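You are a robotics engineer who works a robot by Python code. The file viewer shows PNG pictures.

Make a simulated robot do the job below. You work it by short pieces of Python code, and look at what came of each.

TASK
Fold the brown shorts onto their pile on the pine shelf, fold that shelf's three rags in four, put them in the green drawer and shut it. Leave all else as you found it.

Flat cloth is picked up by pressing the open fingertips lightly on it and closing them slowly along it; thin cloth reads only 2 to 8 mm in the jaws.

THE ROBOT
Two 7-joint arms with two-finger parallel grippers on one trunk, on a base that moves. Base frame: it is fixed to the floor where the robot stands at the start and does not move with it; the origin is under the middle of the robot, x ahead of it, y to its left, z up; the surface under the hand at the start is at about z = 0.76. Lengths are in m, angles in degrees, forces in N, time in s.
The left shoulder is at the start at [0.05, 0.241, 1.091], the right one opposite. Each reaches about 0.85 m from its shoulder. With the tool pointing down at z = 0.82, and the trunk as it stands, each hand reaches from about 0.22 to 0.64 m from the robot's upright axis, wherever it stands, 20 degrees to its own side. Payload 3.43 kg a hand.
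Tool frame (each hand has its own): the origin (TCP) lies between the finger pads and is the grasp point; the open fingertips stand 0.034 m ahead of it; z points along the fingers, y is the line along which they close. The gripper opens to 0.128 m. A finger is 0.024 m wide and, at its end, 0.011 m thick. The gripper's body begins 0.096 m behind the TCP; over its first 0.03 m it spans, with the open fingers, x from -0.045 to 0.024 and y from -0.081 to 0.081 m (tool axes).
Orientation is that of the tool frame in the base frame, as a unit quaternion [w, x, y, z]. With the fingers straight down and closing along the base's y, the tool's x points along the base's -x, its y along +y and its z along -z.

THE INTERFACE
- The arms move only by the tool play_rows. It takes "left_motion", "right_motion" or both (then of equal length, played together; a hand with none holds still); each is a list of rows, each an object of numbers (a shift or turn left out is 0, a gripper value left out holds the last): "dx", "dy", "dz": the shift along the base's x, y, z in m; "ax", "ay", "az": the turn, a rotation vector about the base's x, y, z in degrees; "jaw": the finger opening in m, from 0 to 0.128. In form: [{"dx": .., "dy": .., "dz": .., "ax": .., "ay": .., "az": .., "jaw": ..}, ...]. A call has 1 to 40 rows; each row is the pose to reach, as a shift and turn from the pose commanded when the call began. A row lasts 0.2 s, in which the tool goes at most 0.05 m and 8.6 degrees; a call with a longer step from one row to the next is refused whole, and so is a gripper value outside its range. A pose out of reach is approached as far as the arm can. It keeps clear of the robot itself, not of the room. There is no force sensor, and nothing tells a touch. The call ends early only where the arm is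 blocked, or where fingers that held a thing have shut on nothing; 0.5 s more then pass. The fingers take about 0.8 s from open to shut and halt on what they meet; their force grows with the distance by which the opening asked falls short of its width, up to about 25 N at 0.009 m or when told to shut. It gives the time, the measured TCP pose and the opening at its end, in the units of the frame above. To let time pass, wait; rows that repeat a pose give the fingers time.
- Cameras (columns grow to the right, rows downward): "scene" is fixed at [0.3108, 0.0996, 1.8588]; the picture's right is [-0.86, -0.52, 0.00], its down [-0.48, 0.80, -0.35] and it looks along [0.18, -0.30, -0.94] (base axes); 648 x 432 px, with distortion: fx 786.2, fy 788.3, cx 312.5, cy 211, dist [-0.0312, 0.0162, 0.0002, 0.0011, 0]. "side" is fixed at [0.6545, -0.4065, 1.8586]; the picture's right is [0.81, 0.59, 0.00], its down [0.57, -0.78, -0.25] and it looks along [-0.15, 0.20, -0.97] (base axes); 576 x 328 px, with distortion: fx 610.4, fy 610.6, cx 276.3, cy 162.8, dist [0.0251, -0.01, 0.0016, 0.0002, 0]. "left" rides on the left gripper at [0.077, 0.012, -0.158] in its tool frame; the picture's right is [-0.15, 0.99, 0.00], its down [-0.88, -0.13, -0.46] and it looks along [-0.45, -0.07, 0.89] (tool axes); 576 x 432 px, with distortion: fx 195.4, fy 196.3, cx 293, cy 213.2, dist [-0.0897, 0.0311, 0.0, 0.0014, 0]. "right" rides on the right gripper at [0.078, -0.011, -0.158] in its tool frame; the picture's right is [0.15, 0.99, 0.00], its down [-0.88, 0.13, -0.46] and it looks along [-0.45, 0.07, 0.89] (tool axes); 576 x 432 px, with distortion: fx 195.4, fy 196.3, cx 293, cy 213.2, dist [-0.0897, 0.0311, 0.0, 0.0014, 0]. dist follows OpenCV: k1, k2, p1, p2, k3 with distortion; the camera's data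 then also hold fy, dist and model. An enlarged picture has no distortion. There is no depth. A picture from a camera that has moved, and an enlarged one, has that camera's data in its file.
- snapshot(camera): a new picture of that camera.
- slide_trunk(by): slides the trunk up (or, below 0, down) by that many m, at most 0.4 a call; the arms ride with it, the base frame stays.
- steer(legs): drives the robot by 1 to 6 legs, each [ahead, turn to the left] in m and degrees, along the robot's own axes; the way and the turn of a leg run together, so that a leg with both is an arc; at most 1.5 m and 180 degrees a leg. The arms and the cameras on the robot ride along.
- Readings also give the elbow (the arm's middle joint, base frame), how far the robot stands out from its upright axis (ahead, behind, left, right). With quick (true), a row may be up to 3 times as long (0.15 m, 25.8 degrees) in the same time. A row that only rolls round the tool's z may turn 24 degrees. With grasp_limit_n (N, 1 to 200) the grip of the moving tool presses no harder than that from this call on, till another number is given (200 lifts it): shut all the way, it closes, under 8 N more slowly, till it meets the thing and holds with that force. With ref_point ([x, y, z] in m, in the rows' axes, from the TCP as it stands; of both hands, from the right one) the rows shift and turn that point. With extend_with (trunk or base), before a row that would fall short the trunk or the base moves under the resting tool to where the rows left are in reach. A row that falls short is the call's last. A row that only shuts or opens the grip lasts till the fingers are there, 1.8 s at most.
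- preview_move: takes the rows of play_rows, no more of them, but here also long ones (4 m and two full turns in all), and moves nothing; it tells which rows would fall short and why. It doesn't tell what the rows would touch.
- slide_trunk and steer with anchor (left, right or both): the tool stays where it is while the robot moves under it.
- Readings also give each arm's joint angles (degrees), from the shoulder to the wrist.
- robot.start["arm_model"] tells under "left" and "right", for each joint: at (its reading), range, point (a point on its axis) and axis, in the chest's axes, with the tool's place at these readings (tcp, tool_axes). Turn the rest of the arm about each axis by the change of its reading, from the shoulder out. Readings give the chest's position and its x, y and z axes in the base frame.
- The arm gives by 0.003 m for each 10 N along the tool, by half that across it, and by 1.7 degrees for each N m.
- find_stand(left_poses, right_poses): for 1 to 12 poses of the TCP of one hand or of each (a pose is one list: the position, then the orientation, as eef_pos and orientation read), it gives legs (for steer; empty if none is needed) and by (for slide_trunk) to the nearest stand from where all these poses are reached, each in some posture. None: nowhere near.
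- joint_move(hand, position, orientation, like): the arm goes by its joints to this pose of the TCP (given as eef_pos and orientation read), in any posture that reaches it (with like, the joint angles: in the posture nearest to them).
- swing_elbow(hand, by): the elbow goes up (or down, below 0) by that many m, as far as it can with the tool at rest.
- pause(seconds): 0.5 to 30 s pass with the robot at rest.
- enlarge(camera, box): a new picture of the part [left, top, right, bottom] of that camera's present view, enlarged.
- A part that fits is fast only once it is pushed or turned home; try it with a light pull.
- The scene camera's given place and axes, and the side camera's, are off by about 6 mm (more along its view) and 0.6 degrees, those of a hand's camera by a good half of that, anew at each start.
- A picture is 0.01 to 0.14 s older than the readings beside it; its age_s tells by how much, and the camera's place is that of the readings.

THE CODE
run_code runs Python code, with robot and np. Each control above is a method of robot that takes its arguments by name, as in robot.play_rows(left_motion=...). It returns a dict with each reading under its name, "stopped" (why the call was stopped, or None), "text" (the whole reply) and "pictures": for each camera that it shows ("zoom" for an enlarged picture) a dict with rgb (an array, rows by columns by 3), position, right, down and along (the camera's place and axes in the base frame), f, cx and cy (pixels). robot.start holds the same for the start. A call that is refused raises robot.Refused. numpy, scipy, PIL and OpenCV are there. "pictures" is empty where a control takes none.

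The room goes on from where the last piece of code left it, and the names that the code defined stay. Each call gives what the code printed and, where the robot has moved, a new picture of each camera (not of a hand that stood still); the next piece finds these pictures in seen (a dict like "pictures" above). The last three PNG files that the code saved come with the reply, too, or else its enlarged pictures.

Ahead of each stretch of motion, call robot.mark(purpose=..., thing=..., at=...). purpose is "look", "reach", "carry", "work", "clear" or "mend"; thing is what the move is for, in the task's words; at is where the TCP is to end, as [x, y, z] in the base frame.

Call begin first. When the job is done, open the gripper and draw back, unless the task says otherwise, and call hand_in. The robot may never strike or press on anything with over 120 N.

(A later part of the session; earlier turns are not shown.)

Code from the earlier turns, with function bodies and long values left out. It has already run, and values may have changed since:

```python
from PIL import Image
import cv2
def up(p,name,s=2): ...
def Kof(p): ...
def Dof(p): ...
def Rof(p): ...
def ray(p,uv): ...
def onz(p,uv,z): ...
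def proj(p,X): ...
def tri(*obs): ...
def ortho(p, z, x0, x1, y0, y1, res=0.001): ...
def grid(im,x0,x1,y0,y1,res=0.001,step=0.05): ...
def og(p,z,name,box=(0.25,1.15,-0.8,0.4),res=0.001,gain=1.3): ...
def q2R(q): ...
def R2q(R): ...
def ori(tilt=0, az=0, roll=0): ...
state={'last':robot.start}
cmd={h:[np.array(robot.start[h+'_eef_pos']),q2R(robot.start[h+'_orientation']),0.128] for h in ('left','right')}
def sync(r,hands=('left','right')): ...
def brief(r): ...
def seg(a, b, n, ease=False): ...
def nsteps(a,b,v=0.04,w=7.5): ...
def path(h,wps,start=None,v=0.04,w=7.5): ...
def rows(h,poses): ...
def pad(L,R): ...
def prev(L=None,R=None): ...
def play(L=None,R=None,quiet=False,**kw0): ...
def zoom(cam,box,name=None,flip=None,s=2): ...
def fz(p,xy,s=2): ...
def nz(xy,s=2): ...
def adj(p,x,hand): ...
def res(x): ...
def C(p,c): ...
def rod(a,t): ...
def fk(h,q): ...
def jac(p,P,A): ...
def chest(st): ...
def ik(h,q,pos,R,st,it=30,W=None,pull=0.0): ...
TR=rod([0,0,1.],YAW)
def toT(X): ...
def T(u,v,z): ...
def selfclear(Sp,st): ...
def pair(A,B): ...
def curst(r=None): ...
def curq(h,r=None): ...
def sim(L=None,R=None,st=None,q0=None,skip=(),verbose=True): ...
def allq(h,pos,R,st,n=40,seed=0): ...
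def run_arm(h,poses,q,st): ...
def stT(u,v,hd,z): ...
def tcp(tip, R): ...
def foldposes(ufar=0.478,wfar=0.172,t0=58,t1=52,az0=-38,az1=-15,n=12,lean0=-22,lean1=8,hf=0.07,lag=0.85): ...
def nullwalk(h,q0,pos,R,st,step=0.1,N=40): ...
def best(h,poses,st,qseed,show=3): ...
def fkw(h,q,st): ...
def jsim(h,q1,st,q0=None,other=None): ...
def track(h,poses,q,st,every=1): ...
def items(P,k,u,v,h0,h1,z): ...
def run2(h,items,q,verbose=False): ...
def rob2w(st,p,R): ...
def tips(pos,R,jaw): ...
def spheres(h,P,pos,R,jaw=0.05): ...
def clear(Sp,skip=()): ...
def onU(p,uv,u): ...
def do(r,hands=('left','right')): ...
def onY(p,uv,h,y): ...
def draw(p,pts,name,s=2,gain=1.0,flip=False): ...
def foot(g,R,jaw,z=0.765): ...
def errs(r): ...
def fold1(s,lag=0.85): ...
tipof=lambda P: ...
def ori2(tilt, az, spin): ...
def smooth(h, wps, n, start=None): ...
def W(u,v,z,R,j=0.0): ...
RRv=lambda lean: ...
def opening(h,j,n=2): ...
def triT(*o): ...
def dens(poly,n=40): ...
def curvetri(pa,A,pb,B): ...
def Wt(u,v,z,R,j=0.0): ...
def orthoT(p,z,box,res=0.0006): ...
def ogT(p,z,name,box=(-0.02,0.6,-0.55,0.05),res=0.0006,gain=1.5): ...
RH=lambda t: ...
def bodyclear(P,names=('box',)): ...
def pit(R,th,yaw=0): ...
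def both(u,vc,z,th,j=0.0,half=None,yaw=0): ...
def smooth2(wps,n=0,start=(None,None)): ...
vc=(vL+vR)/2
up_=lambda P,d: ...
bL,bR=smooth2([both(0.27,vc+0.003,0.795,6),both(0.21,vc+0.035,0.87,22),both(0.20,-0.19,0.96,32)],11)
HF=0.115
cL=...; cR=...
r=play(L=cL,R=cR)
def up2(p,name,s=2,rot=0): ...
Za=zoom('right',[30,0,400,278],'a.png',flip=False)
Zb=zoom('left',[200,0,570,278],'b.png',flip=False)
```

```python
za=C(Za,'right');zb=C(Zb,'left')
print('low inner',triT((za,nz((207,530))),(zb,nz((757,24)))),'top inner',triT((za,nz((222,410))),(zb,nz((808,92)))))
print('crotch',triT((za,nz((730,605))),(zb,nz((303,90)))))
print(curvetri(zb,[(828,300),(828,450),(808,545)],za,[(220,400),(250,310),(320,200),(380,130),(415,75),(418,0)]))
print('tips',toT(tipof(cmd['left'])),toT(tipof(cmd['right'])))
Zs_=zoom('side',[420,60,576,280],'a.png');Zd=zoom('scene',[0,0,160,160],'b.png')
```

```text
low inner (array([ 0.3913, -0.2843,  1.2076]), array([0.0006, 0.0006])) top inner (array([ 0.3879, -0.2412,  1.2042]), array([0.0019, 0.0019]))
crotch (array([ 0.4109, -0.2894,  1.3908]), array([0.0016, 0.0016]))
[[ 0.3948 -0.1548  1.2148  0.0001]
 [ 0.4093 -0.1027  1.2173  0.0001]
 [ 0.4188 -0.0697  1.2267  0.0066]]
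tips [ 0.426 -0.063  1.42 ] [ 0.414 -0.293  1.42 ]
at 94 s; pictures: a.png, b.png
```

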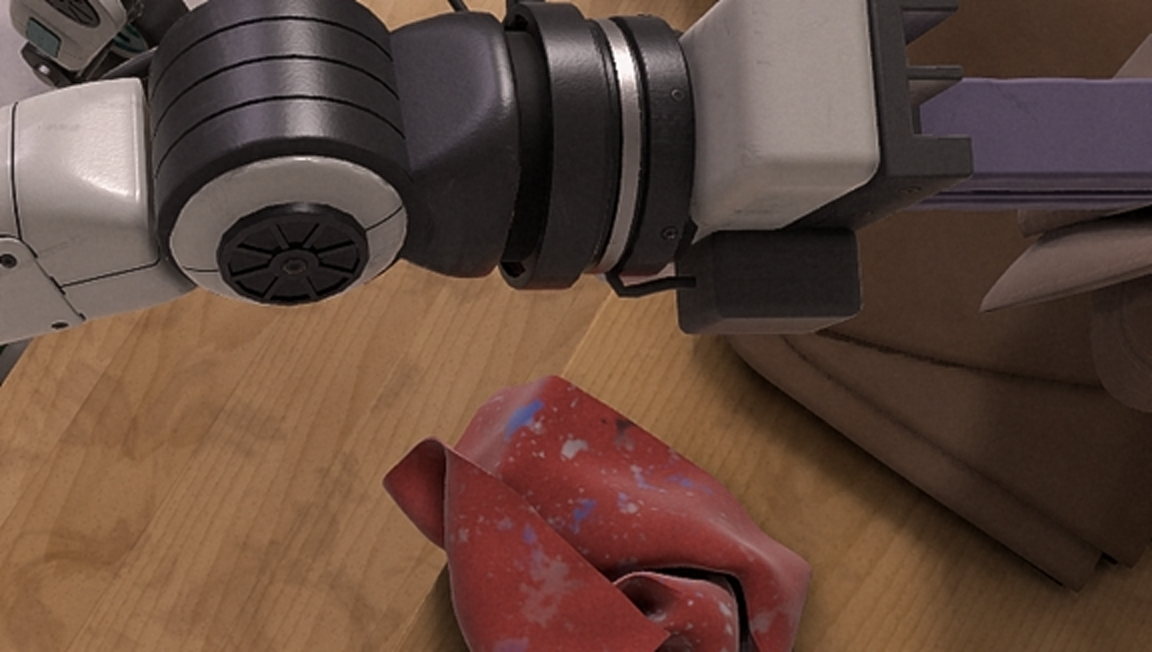

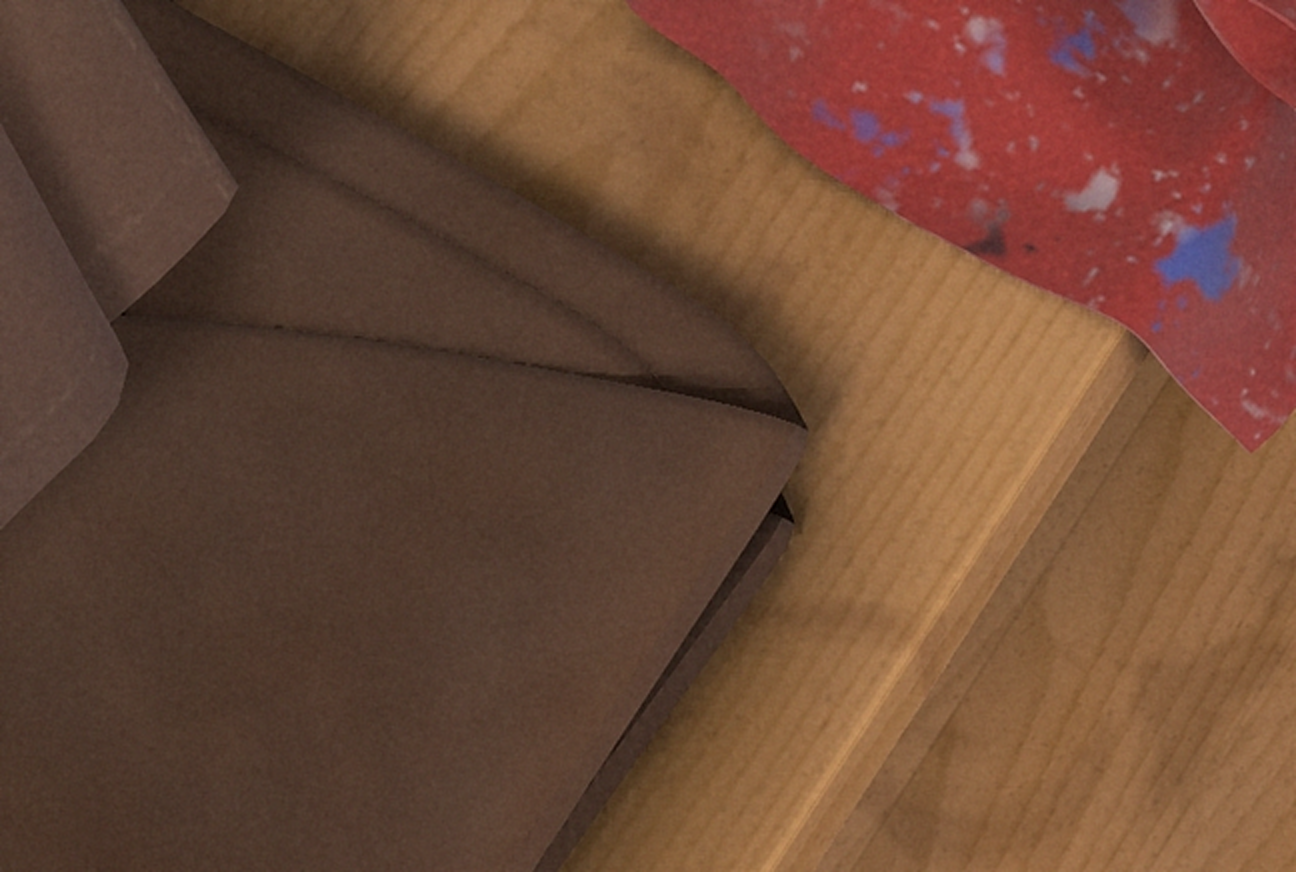

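```python
VCp=-0.195
eL,eR=smooth2([both(0.52,-0.19,1.40,85,half=HF,yaw=-1),both(0.565,VCp,1.378,86,half=HF,yaw=0),both(0.555,VCp,1.358,85,half=HF,yaw=0),both(0.52,VCp,1.342,81,half=HF,yaw=-1),both(0.475,VCp,1.305,73,half=HF,yaw=-2)],16)
q3,w=sim(L=eL,R=eR); r=prev(L=eL,R=eR)
if r['text'].startswith('every'):
    r=play(L=eL,R=eR); errs(r)
    Za=zoom('right',[30,0,400,278],'a.png',flip=False)
    Zb=zoom('left',[200,0,570,278],'b.png',flip=False)
```

```text
{'l.wallB': (0.032, 8), 'r.lim': (5.521, 8), 'r.wallB': (0.032, 8)} n 16
  q {'left': array([108.,  44., -93.,  73., -67.,  27., -93.]), 'right': array([107.,  35., -92.,  72., -76.,  25., -83.])}
every row is in reach
t 99.8 stopped None base [0.092, -0.0794, 1.5] chest [0.0892, -0.0803, 1.2255] out [0.76, 0.28, 0.5, 0.46]
  left [0.8062, 0.1128, 1.3139] z_t [ 0.8  -0.55 -0.24] gap 0.0059 elbow [0.3531, 0.368, 1.302] q [109.0, 43.7, -94.0, 73.4, -67.0, 27.2, -92.2]
  right [0.818, -0.1574, 1.3142] z_t [ 0.74  0.63 -0.23] gap 0.0042 elbow [0.383, -0.458, 1.369] q [123.7, 30.9, -121.6, 71.9, -30.8, 12.8, -109.0]
left meas-cmd [-0.0004 -0.0003  0.0009] [0.2 0.2 0.2]
right meas-cmd [ 0.0002 -0.0001  0.0013] [-0.  -0.3 -0.4]
at 100 s; pictures: scene, right, left, side, a.png, b.png
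```

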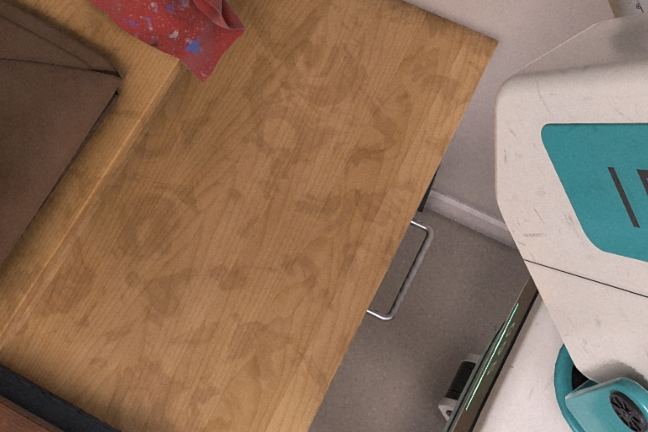

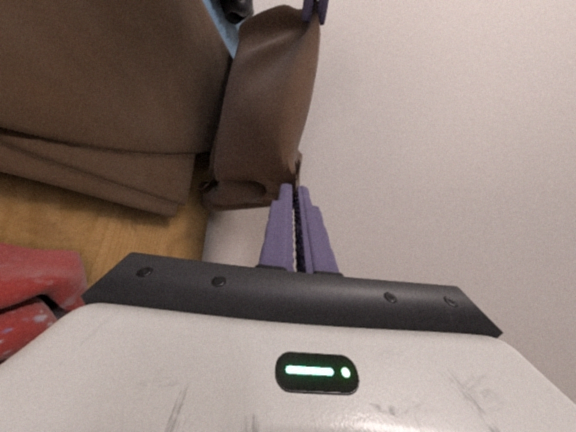

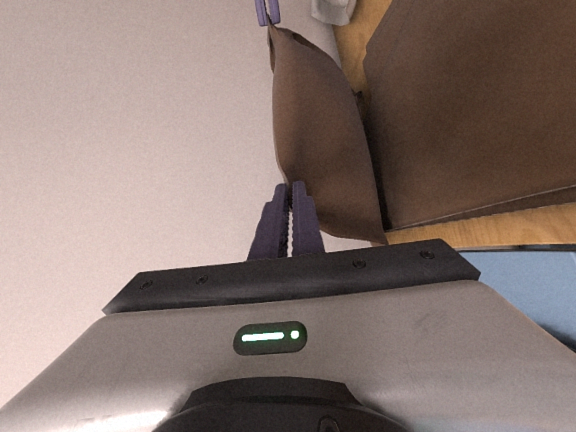

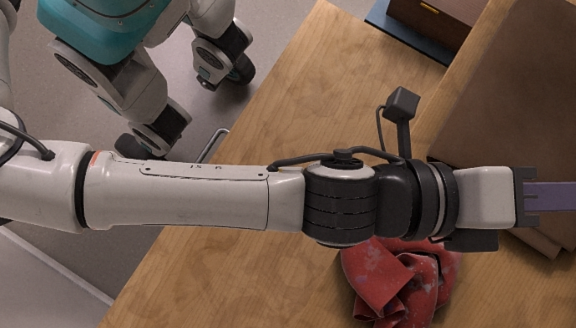

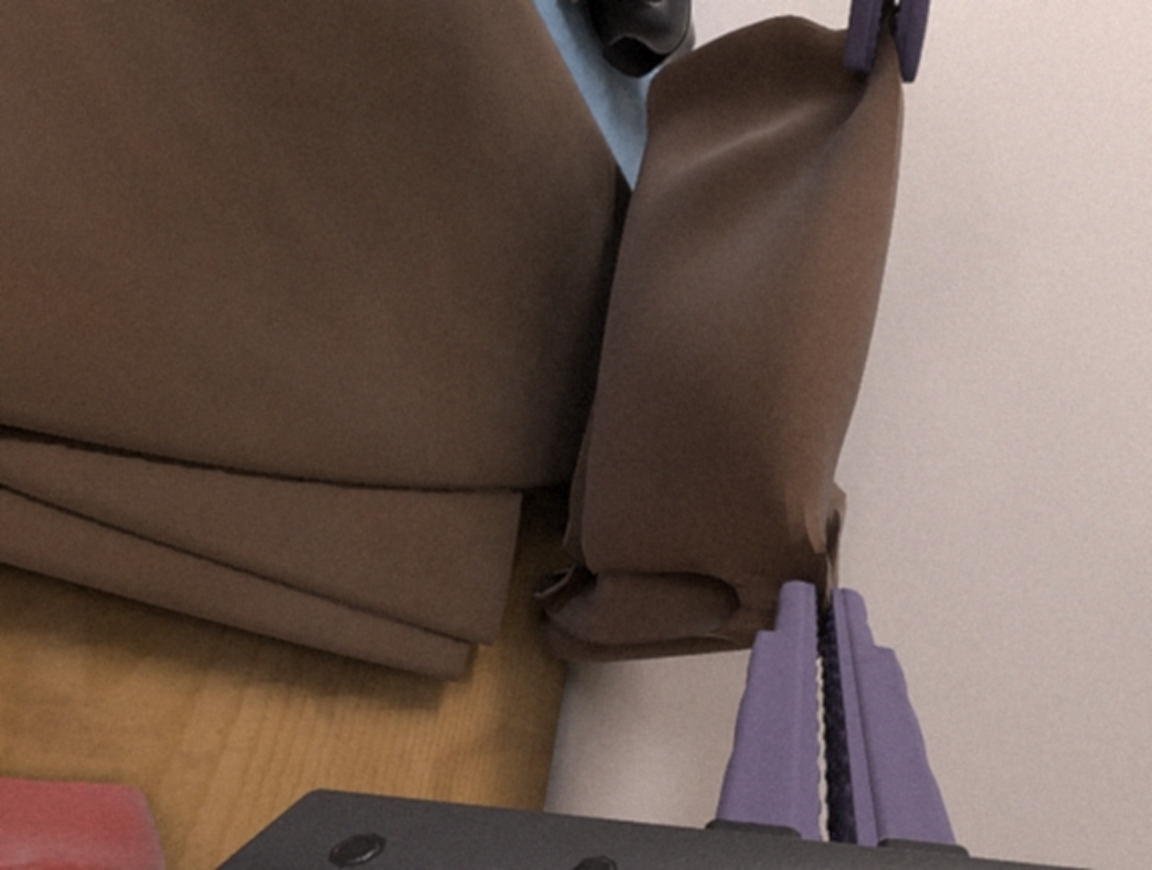

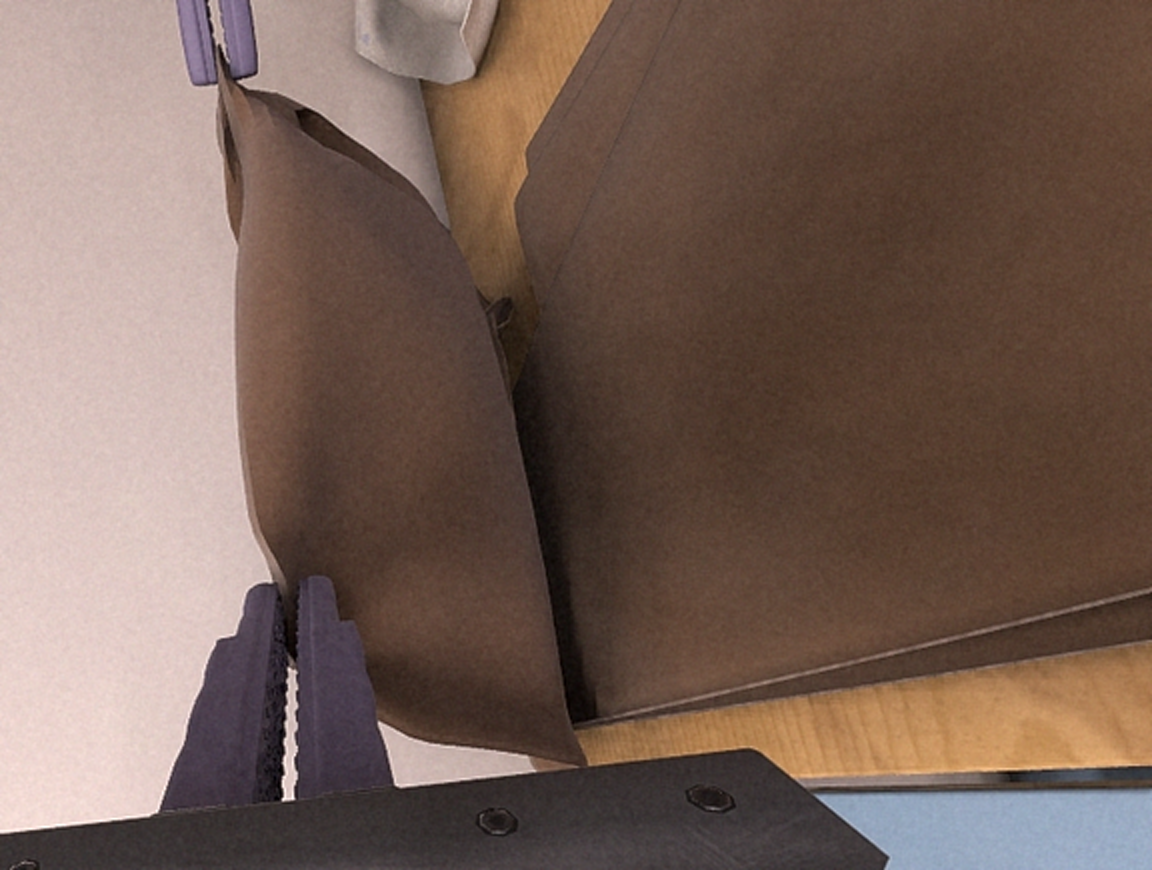

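```python
za=C(Za,'right');zb=C(Zb,'left')
print('inner',triT((za,nz((535,592))),(zb,nz((510,300)))),'pile legBR',triT((za,nz((492,643))),(zb,nz((517,200)))))
print('outer hem on 1.15',toT(onz(zb,nz((587,765)),1.15)),toT(onz(zb,nz((587,765)),1.17)),'pile left',toT(onz(zb,nz((600,718)),1.145)),toT(onz(zb,nz((1152,590)),1.145)))
fL,fR=smooth2([both(0.42,VCp,1.26,66,half=HF,yaw=-3),both(0.37,VCp,1.21,60,half=HF,yaw=-3),both(0.333,VCp,1.176,56,half=HF,yaw=-3)],10)
q3,w=sim(L=fL,R=fR); track('right',fR,curq('right'),curst(),every=2); print([bodyclear(p,('red','shelf','pile')) for p in fR[-4:]])
```

```text
inner (array([ 0.5377, -0.2863,  1.1356]), array([0.0014, 0.0014])) pile legBR (array([ 0.5065, -0.3203,  1.1433]), array([0.0014, 0.0014]))
outer hem on 1.15 [ 0.5432 -0.0124  1.15  ] [ 0.5178 -0.0134  1.17  ] pile left [ 0.5327 -0.0347  1.145 ] [ 0.3604 -0.0395  1.145 ]
{'l.shelf': (0.046, 9), 'l.pile': (0.018, 9), 'r.step': (-34.445, 8), 'r.lim': (1.994, 8), 'r.shelf': (0.046, 9), 'r.red': (0.001, 9), 'r.pile': (0.018, 9)} n 10
  q {'left': array([ 116.,   61., -109.,  108.,  -83.,   27.,  -62.]), 'right': array([ 141.,   39., -143.,  109.,  -96.,    4.,  -28.])}
0 el [-0.02 -0.6   1.38] wr [ 0.24 -0.46  1.36] [ 126.   32. -125.   77.  -31.   12. -106.] {} 0.0
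2 el [-0.04 -0.61  1.4 ] wr [ 0.22 -0.46  1.35] [ 132.   34. -132.   86.  -30.    8. -101.] {'red': 0.055} 0.0
4 el [-0.06 -0.61  1.41] wr [ 0.19 -0.46  1.34] [ 137.   34. -138.   93.  -29.    6.  -98.] {'red': 0.037} 0.0
6 el [-0.07 -0.62  1.41] wr [ 0.17 -0.46  1.32] [ 140.   35. -142.  100.  -28.    3.  -96.] {'red': 0.022, 'pile': 0.057} 0.0
8 el [-0.08 -0.63  1.42] wr [ 0.15 -0.46  1.3 ] [ 142.   37. -145.  106.  -62.    1.  -61.] {'shelf': 0.059, 'red': 0.004, 'pile': 0.031} 0.0001
9 el [-0.08 -0.64  1.41] wr [ 0.14 -0.46  1.3 ] [ 141.   39. -143.  109.  -96.    4.  -28.] {'shelf': 0.046, 'red': 0.001, 'pile': 0.018} 0.0002
[{'red': 0.006, 'shelf': 0.075, 'pile': 0.106}, {'red': 0.015, 'shelf': 0.075, 'pile': 0.112}, {'red': 0.022, 'shelf': 0.079, 'pile': 0.119}, {'red': 0.022, 'shelf': 0.086, 'pile': 0.124}]
at 100 s; pictures: none, as the robot has not moved
```

```python
r=prev(L=fL,R=fR)
if r['text'].startswith('every'):
    r=play(L=fL,R=fR); errs(r)
    Za=zoom('right',[100,0,470,278],'a.png',flip=False)
    Zb=zoom('left',[120,0,490,278],'b.png',flip=False)
    Zs_=zoom('side',[380,0,576,270],'c.png')
```

```text
every row is in reach
t 104.3 stopped None base [0.092, -0.0794, 1.5] chest [0.0891, -0.0803, 1.2261] out [0.62, 0.28, 0.57, 0.54]
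  left [0.6705, 0.1036, 1.1929] z_t [ 0.68 -0.57 -0.45] gap 0.0056 elbow [0.277, 0.429, 1.292] q [115.9, 61.5, -108.5, 107.9, -82.8, 27.6, -62.0]
  right [0.6773, -0.1677, 1.1935] z_t [ 0.65  0.62 -0.45] gap 0.0042 elbow [0.357, -0.546, 1.208] q [82.8, 51.6, -67.3, 109.3, -107.3, 46.5, -48.1]
left meas-cmd [-0.0003  0.0005  0.0015] [-0.1 -0.1 -0.1]
right meas-cmd [ 0.     -0.0001  0.0023] [-0.1 -0.1 -0.1]
at 105 s; pictures: scene, right, left, side, a.png, b.png, c.png
```

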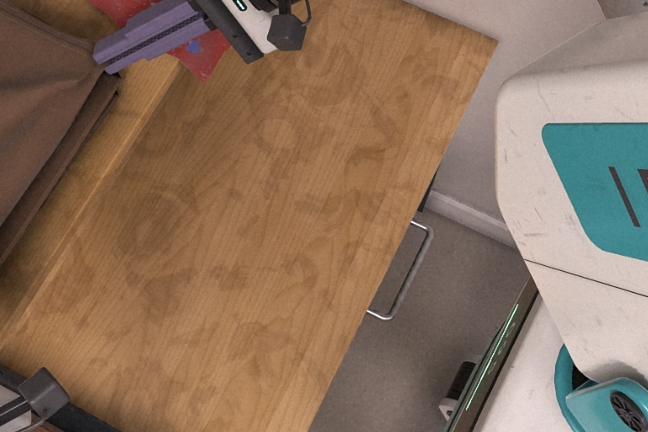

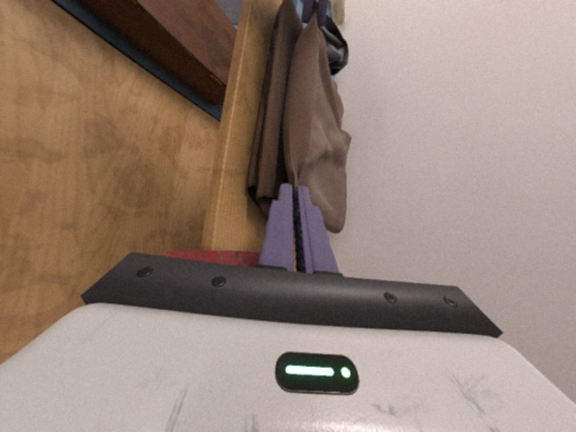

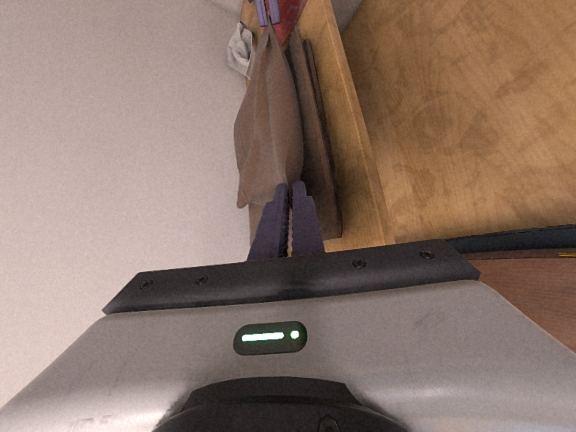

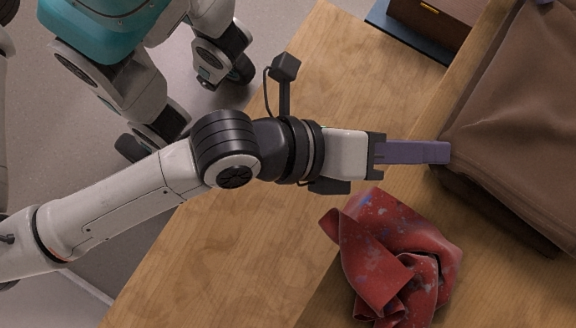

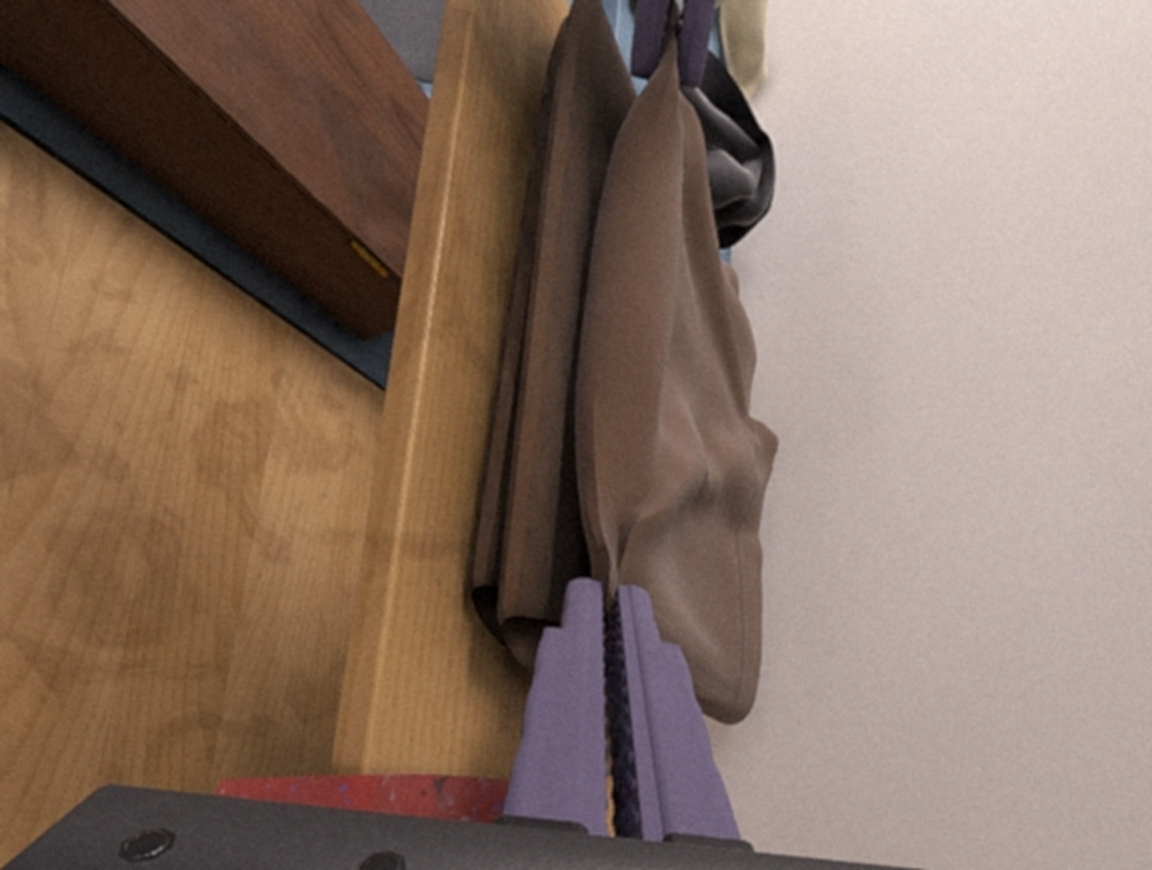

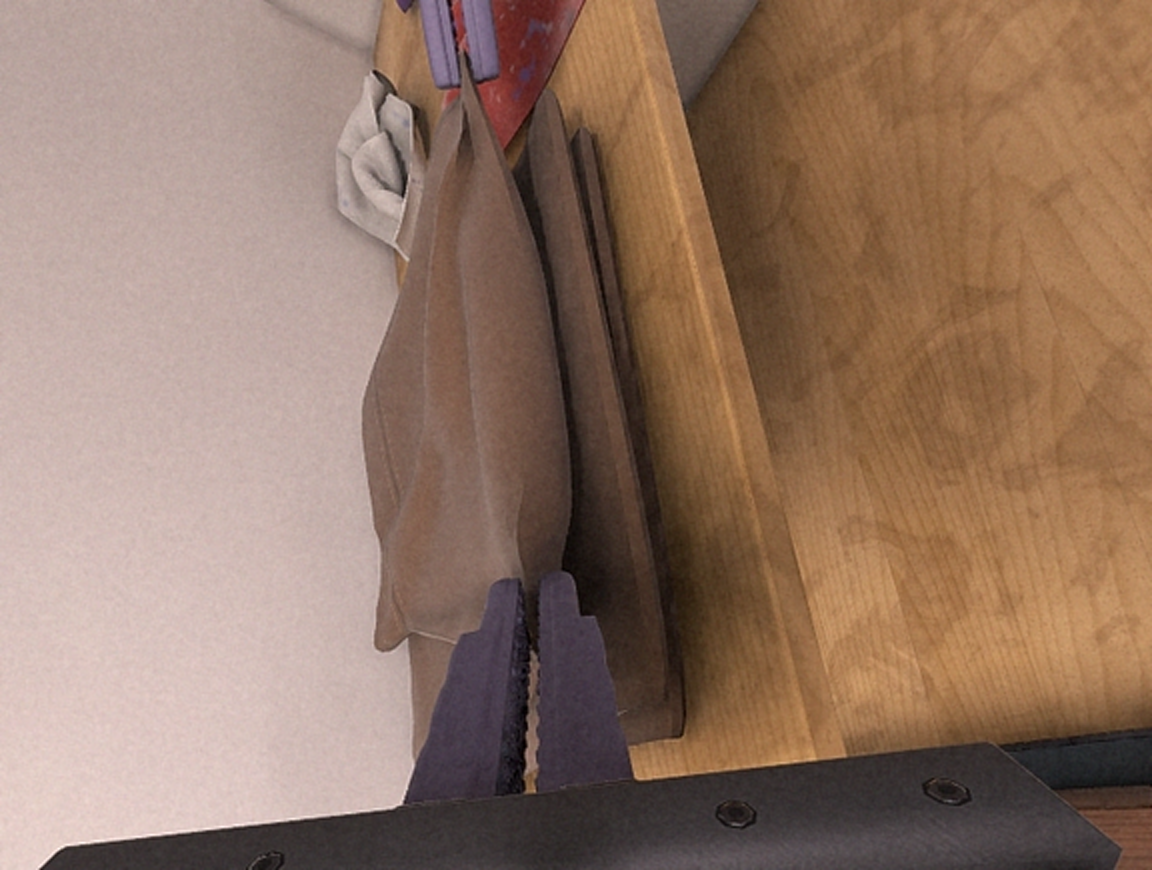

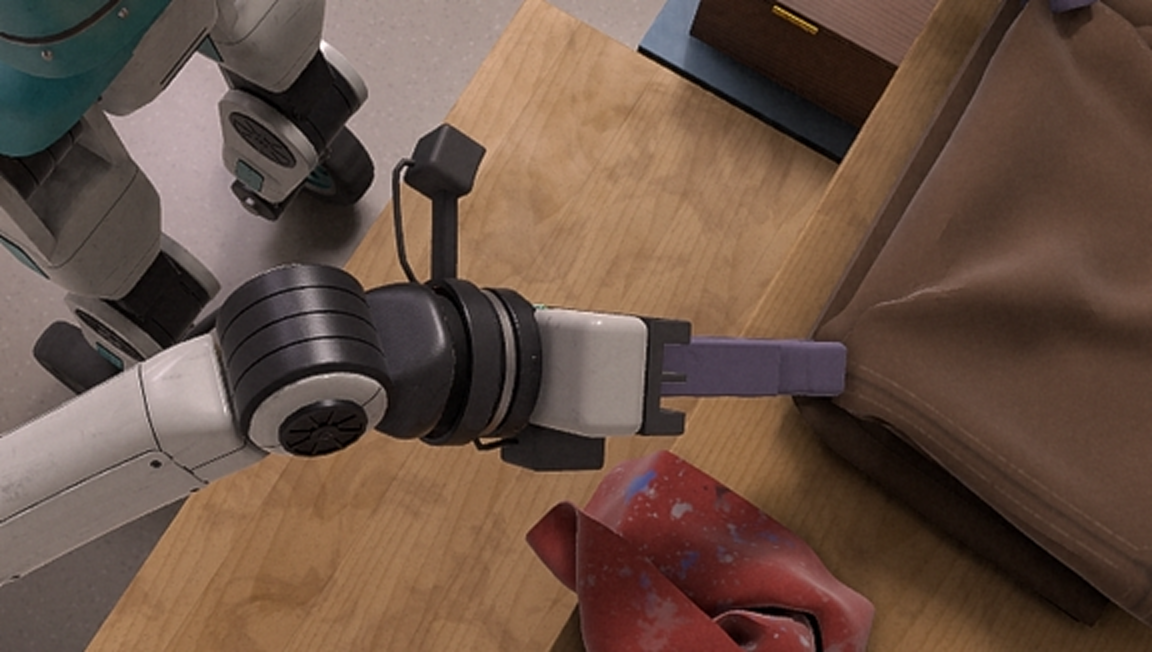

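```python
def along(h,d,j,n,start=None):
    p,R,j0=start or cmd[h]; return seg((p,R,j0),(p+R.apply([0,0,d]),R,j),n)
oL=along('left',-0.003,0.026,3); oR=along('right',-0.003,0.026,3)
oL+=along('left',-0.06,0.03,3,oL[-1]); oR+=along('right',-0.06,0.03,3,oR[-1])
PL=oL+smooth('left',[W(0.25,-0.08,1.30,ori(48,-25,170),0.05)],0,start=oL[-1])
PR=oR+smooth('right',[W(0.29,-0.43,1.27,ori(38,22,190),0.06)],0,start=oR[-1])
q3,w=sim(L=PL,R=PR); r=prev(L=PL,R=PR)
```

```text
{'l.shelf': (0.037, 2), 'l.pile': (0.009, 2), 'r.shelf': (0.037, 2), 'r.wallR': (0.015, 5), 'r.red': (-0.011, 3), 'r.pile': (0.009, 2)} n 19
  q {'left': array([ 142.,   51., -103.,  109.,  -77.,   65.,   25.]), 'right': array([106.,  45., -64.,  92., -95.,  94.,  17.])}
every row is in reach
at 105 s; pictures: scene, side
```

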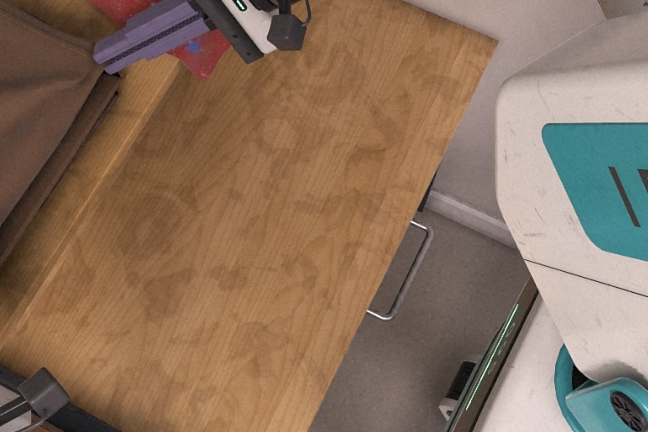

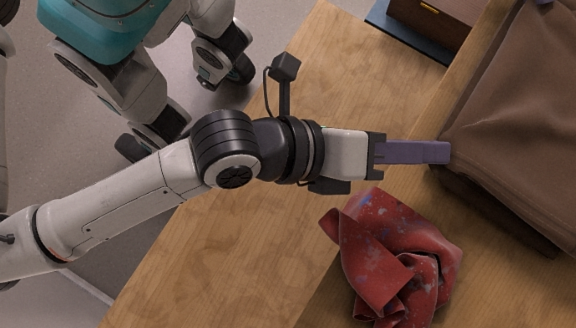

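```python
def shift(P,du,dv,dz,R=None,j=None):
    tip=tipof(P)+TR@np.array([du,dv,dz]); R=R or P[1]; return (tip-R.apply([0,0,0.034]),R,P[2] if j is None else j)
oL=along('left',-0.003,0.026,3); oR=along('right',-0.003,0.026,3)
RLv=pit(ori(8,-85.7,180),42); RRv2=pit(ori(6,94.3,180),40)
PL=oL+smooth('left',[shift(oL[-1],-0.04,0.01,0.027,j=0.03),W(0.29,-0.14,1.31,RLv,0.05)],0,start=oL[-1])
PR=oR+smooth('right',[shift(oR[-1],-0.04,0,0.03,j=0.03),W(0.31,-0.41,1.28,RRv2,0.06)],0,start=oR[-1])
q3,w=sim(L=PL,R=PR)
if w['r.wallR'][0]>0.015:
    robot.mark(purpose='clear',thing='brown shorts',at=[float(a) for a in PR[-1][0]])
    r=play(L=PL,R=PR)
    Za=zoom('left',[140,40,460,280],'a.png',flip=False)
    Zs_=zoom('side',[300,0,576,328],'c.png')
    up2(robot.snapshot(camera='right')['pictures']['right'],'b.png',rot=1)
```

```text
{'l.shelf': (0.037, 2), 'l.pile': (0.009, 2), 'r.shelf': (0.037, 2), 'r.wallR': (0.032, 3), 'r.red': (-0.006, 2), 'r.pile': (0.009, 2)} n 10
  q {'left': array([ 141.,   27., -105.,   92.,  -79.,   74.,  -26.]), 'right': array([111.,  40., -70.,  91., -99.,  92., -44.])}
t 107.6 stopped None base [0.092, -0.0794, 1.5] chest [0.089, -0.0802, 1.2251] out [0.63, 0.28, 0.43, 0.5]
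  left [0.6265, 0.0237, 1.3364] z_t [ 0.67 -0.09 -0.74] gap 0.0497 elbow [0.313, 0.292, 1.442] q [140.7, 27.4, -103.8, 90.9, -79.5, 74.8, -26.6]
  right [0.6691, -0.2529, 1.3074] z_t [ 0.63  0.15 -0.76] gap 0.0602 elbow [0.381, -0.498, 1.322] q [111.3, 39.8, -70.3, 90.1, -98.7, 91.7, -44.8]
at 108 s; pictures: scene, right, left, side, a.png, c.png, b.png
```

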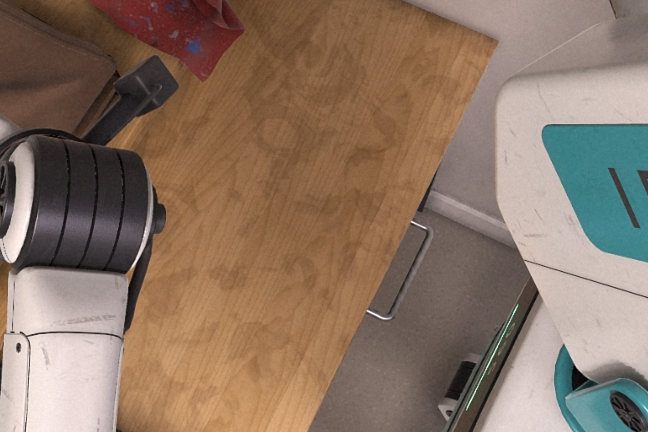

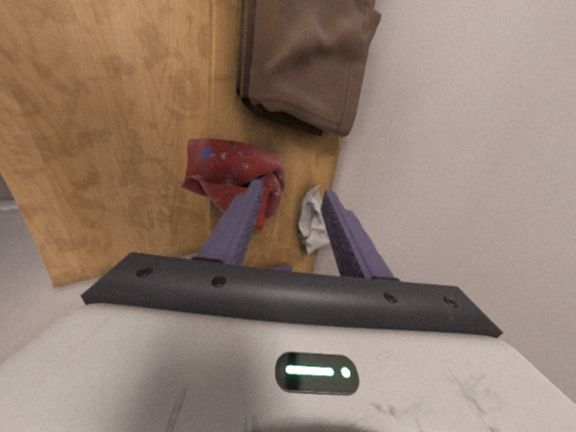

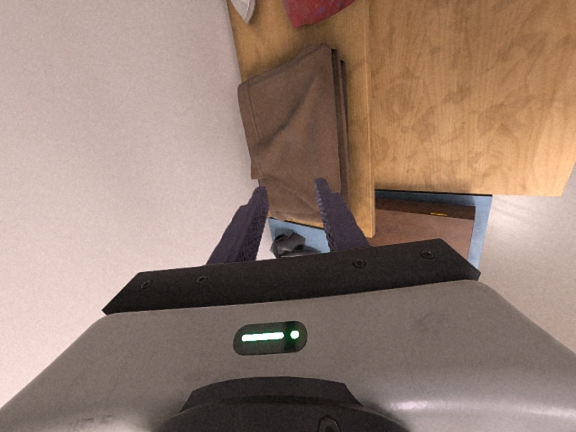

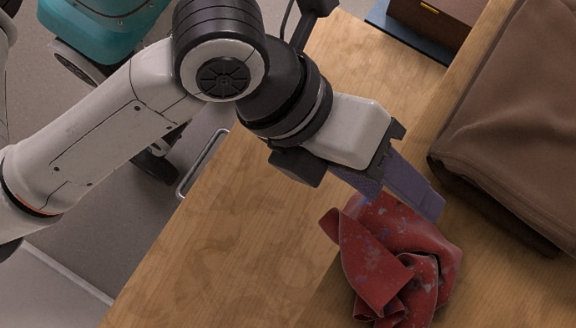

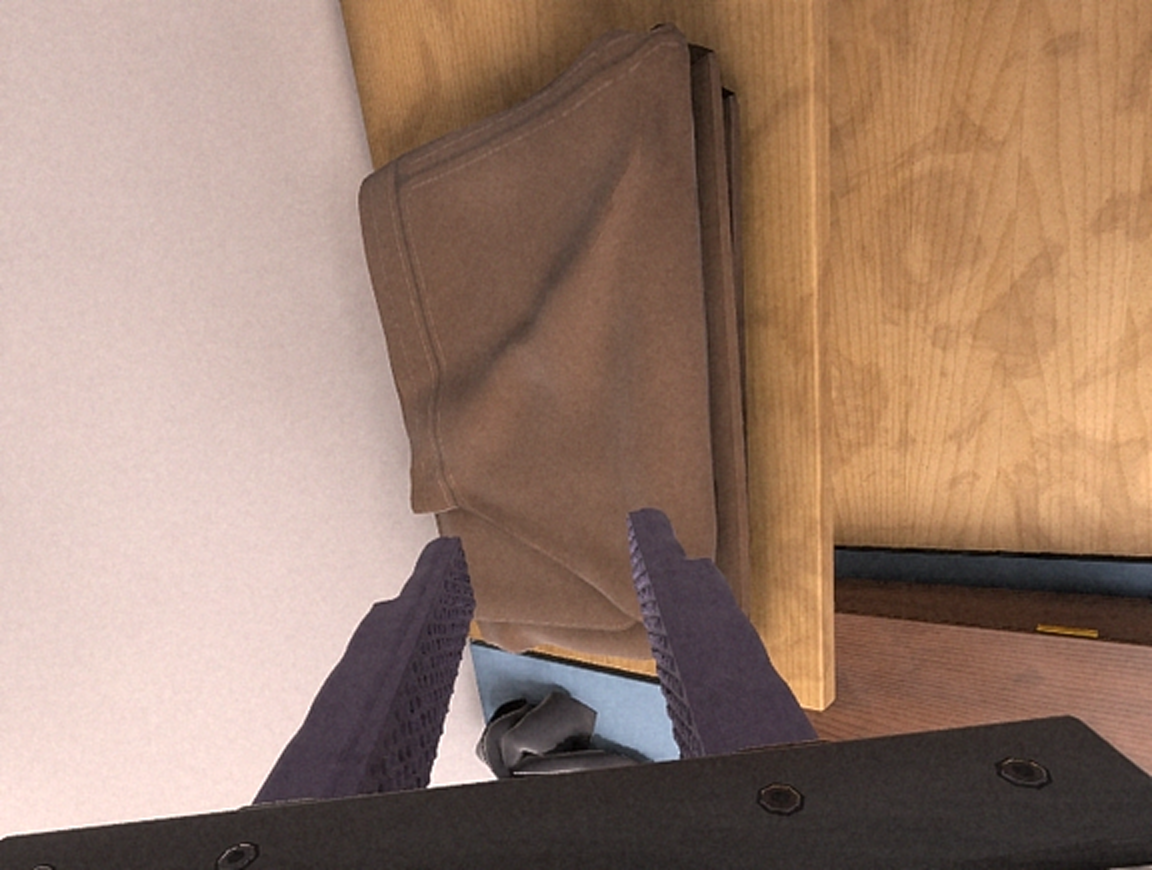

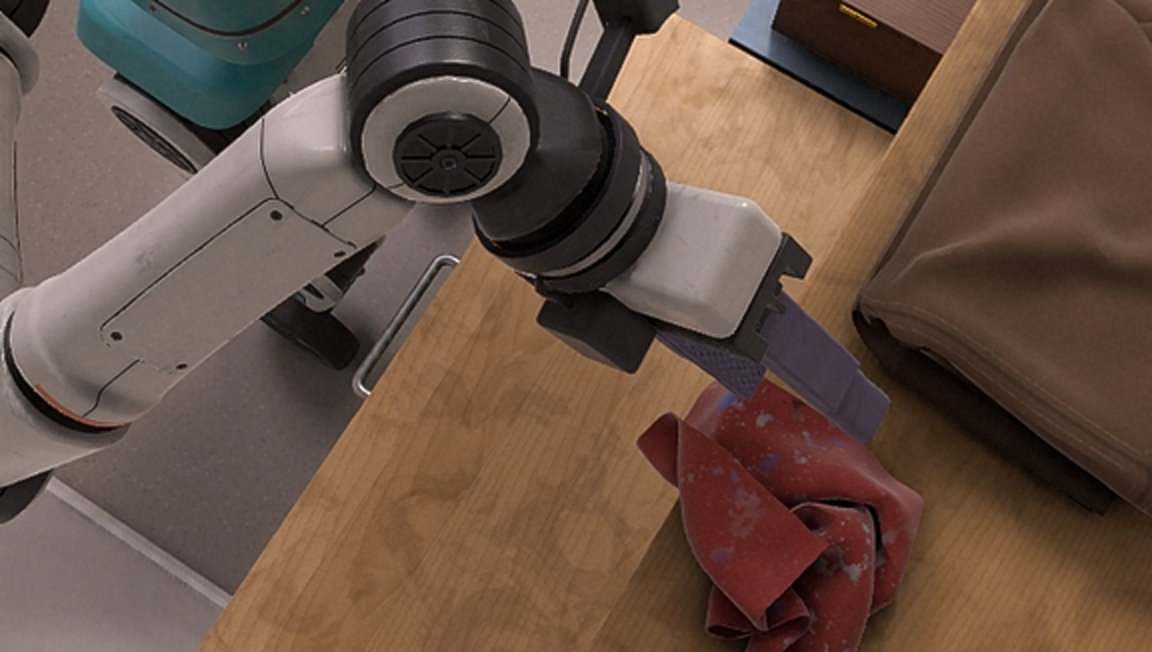

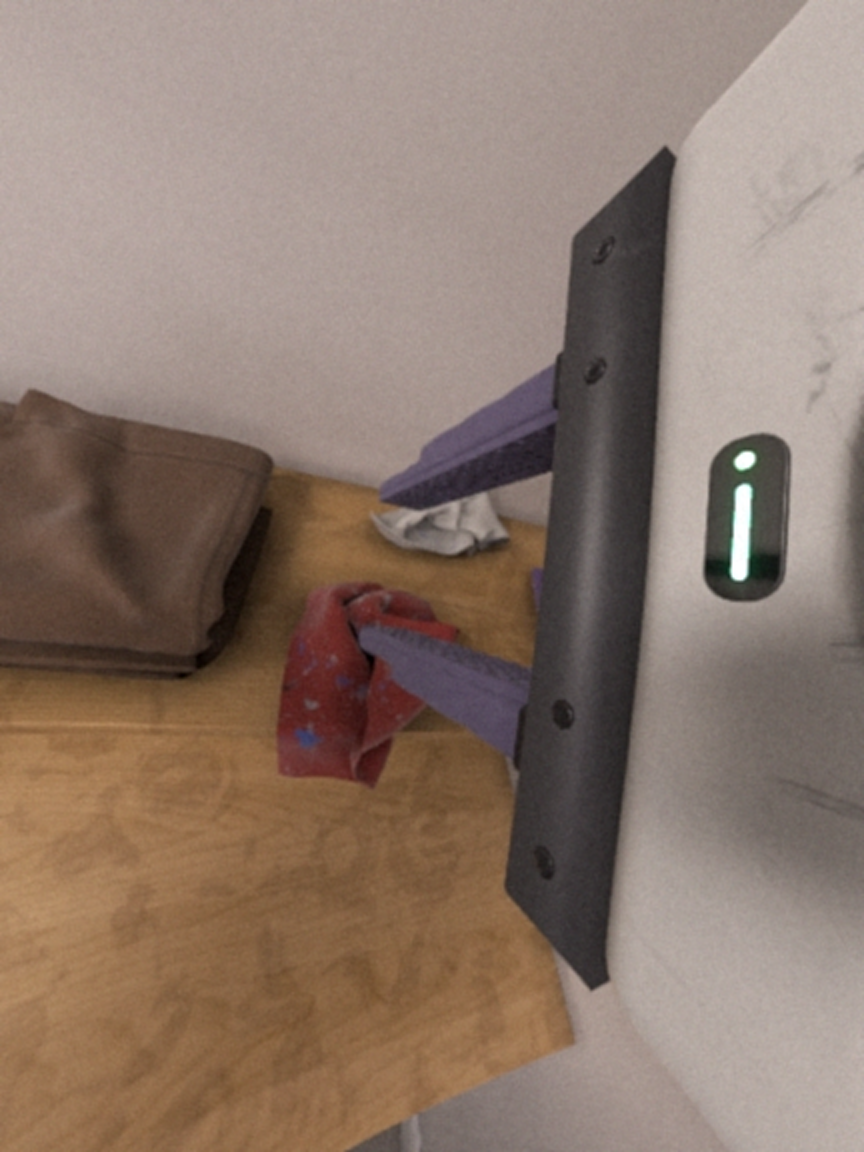

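```python
za=C(Za,'left'); Zb=zoom('right',[220,0,400,140],'b.png',flip=False); zb=C(Zb,'right')
Zr2=zoom('right',[175,125,345,255],'c.png',flip=False)
ogT(za,1.168,'a.png',box=(0.22,0.66,-0.45,0.1),res=0.0005,gain=1.2)
```

```text
at 108 s; pictures: b.png, c.png, a.png
```

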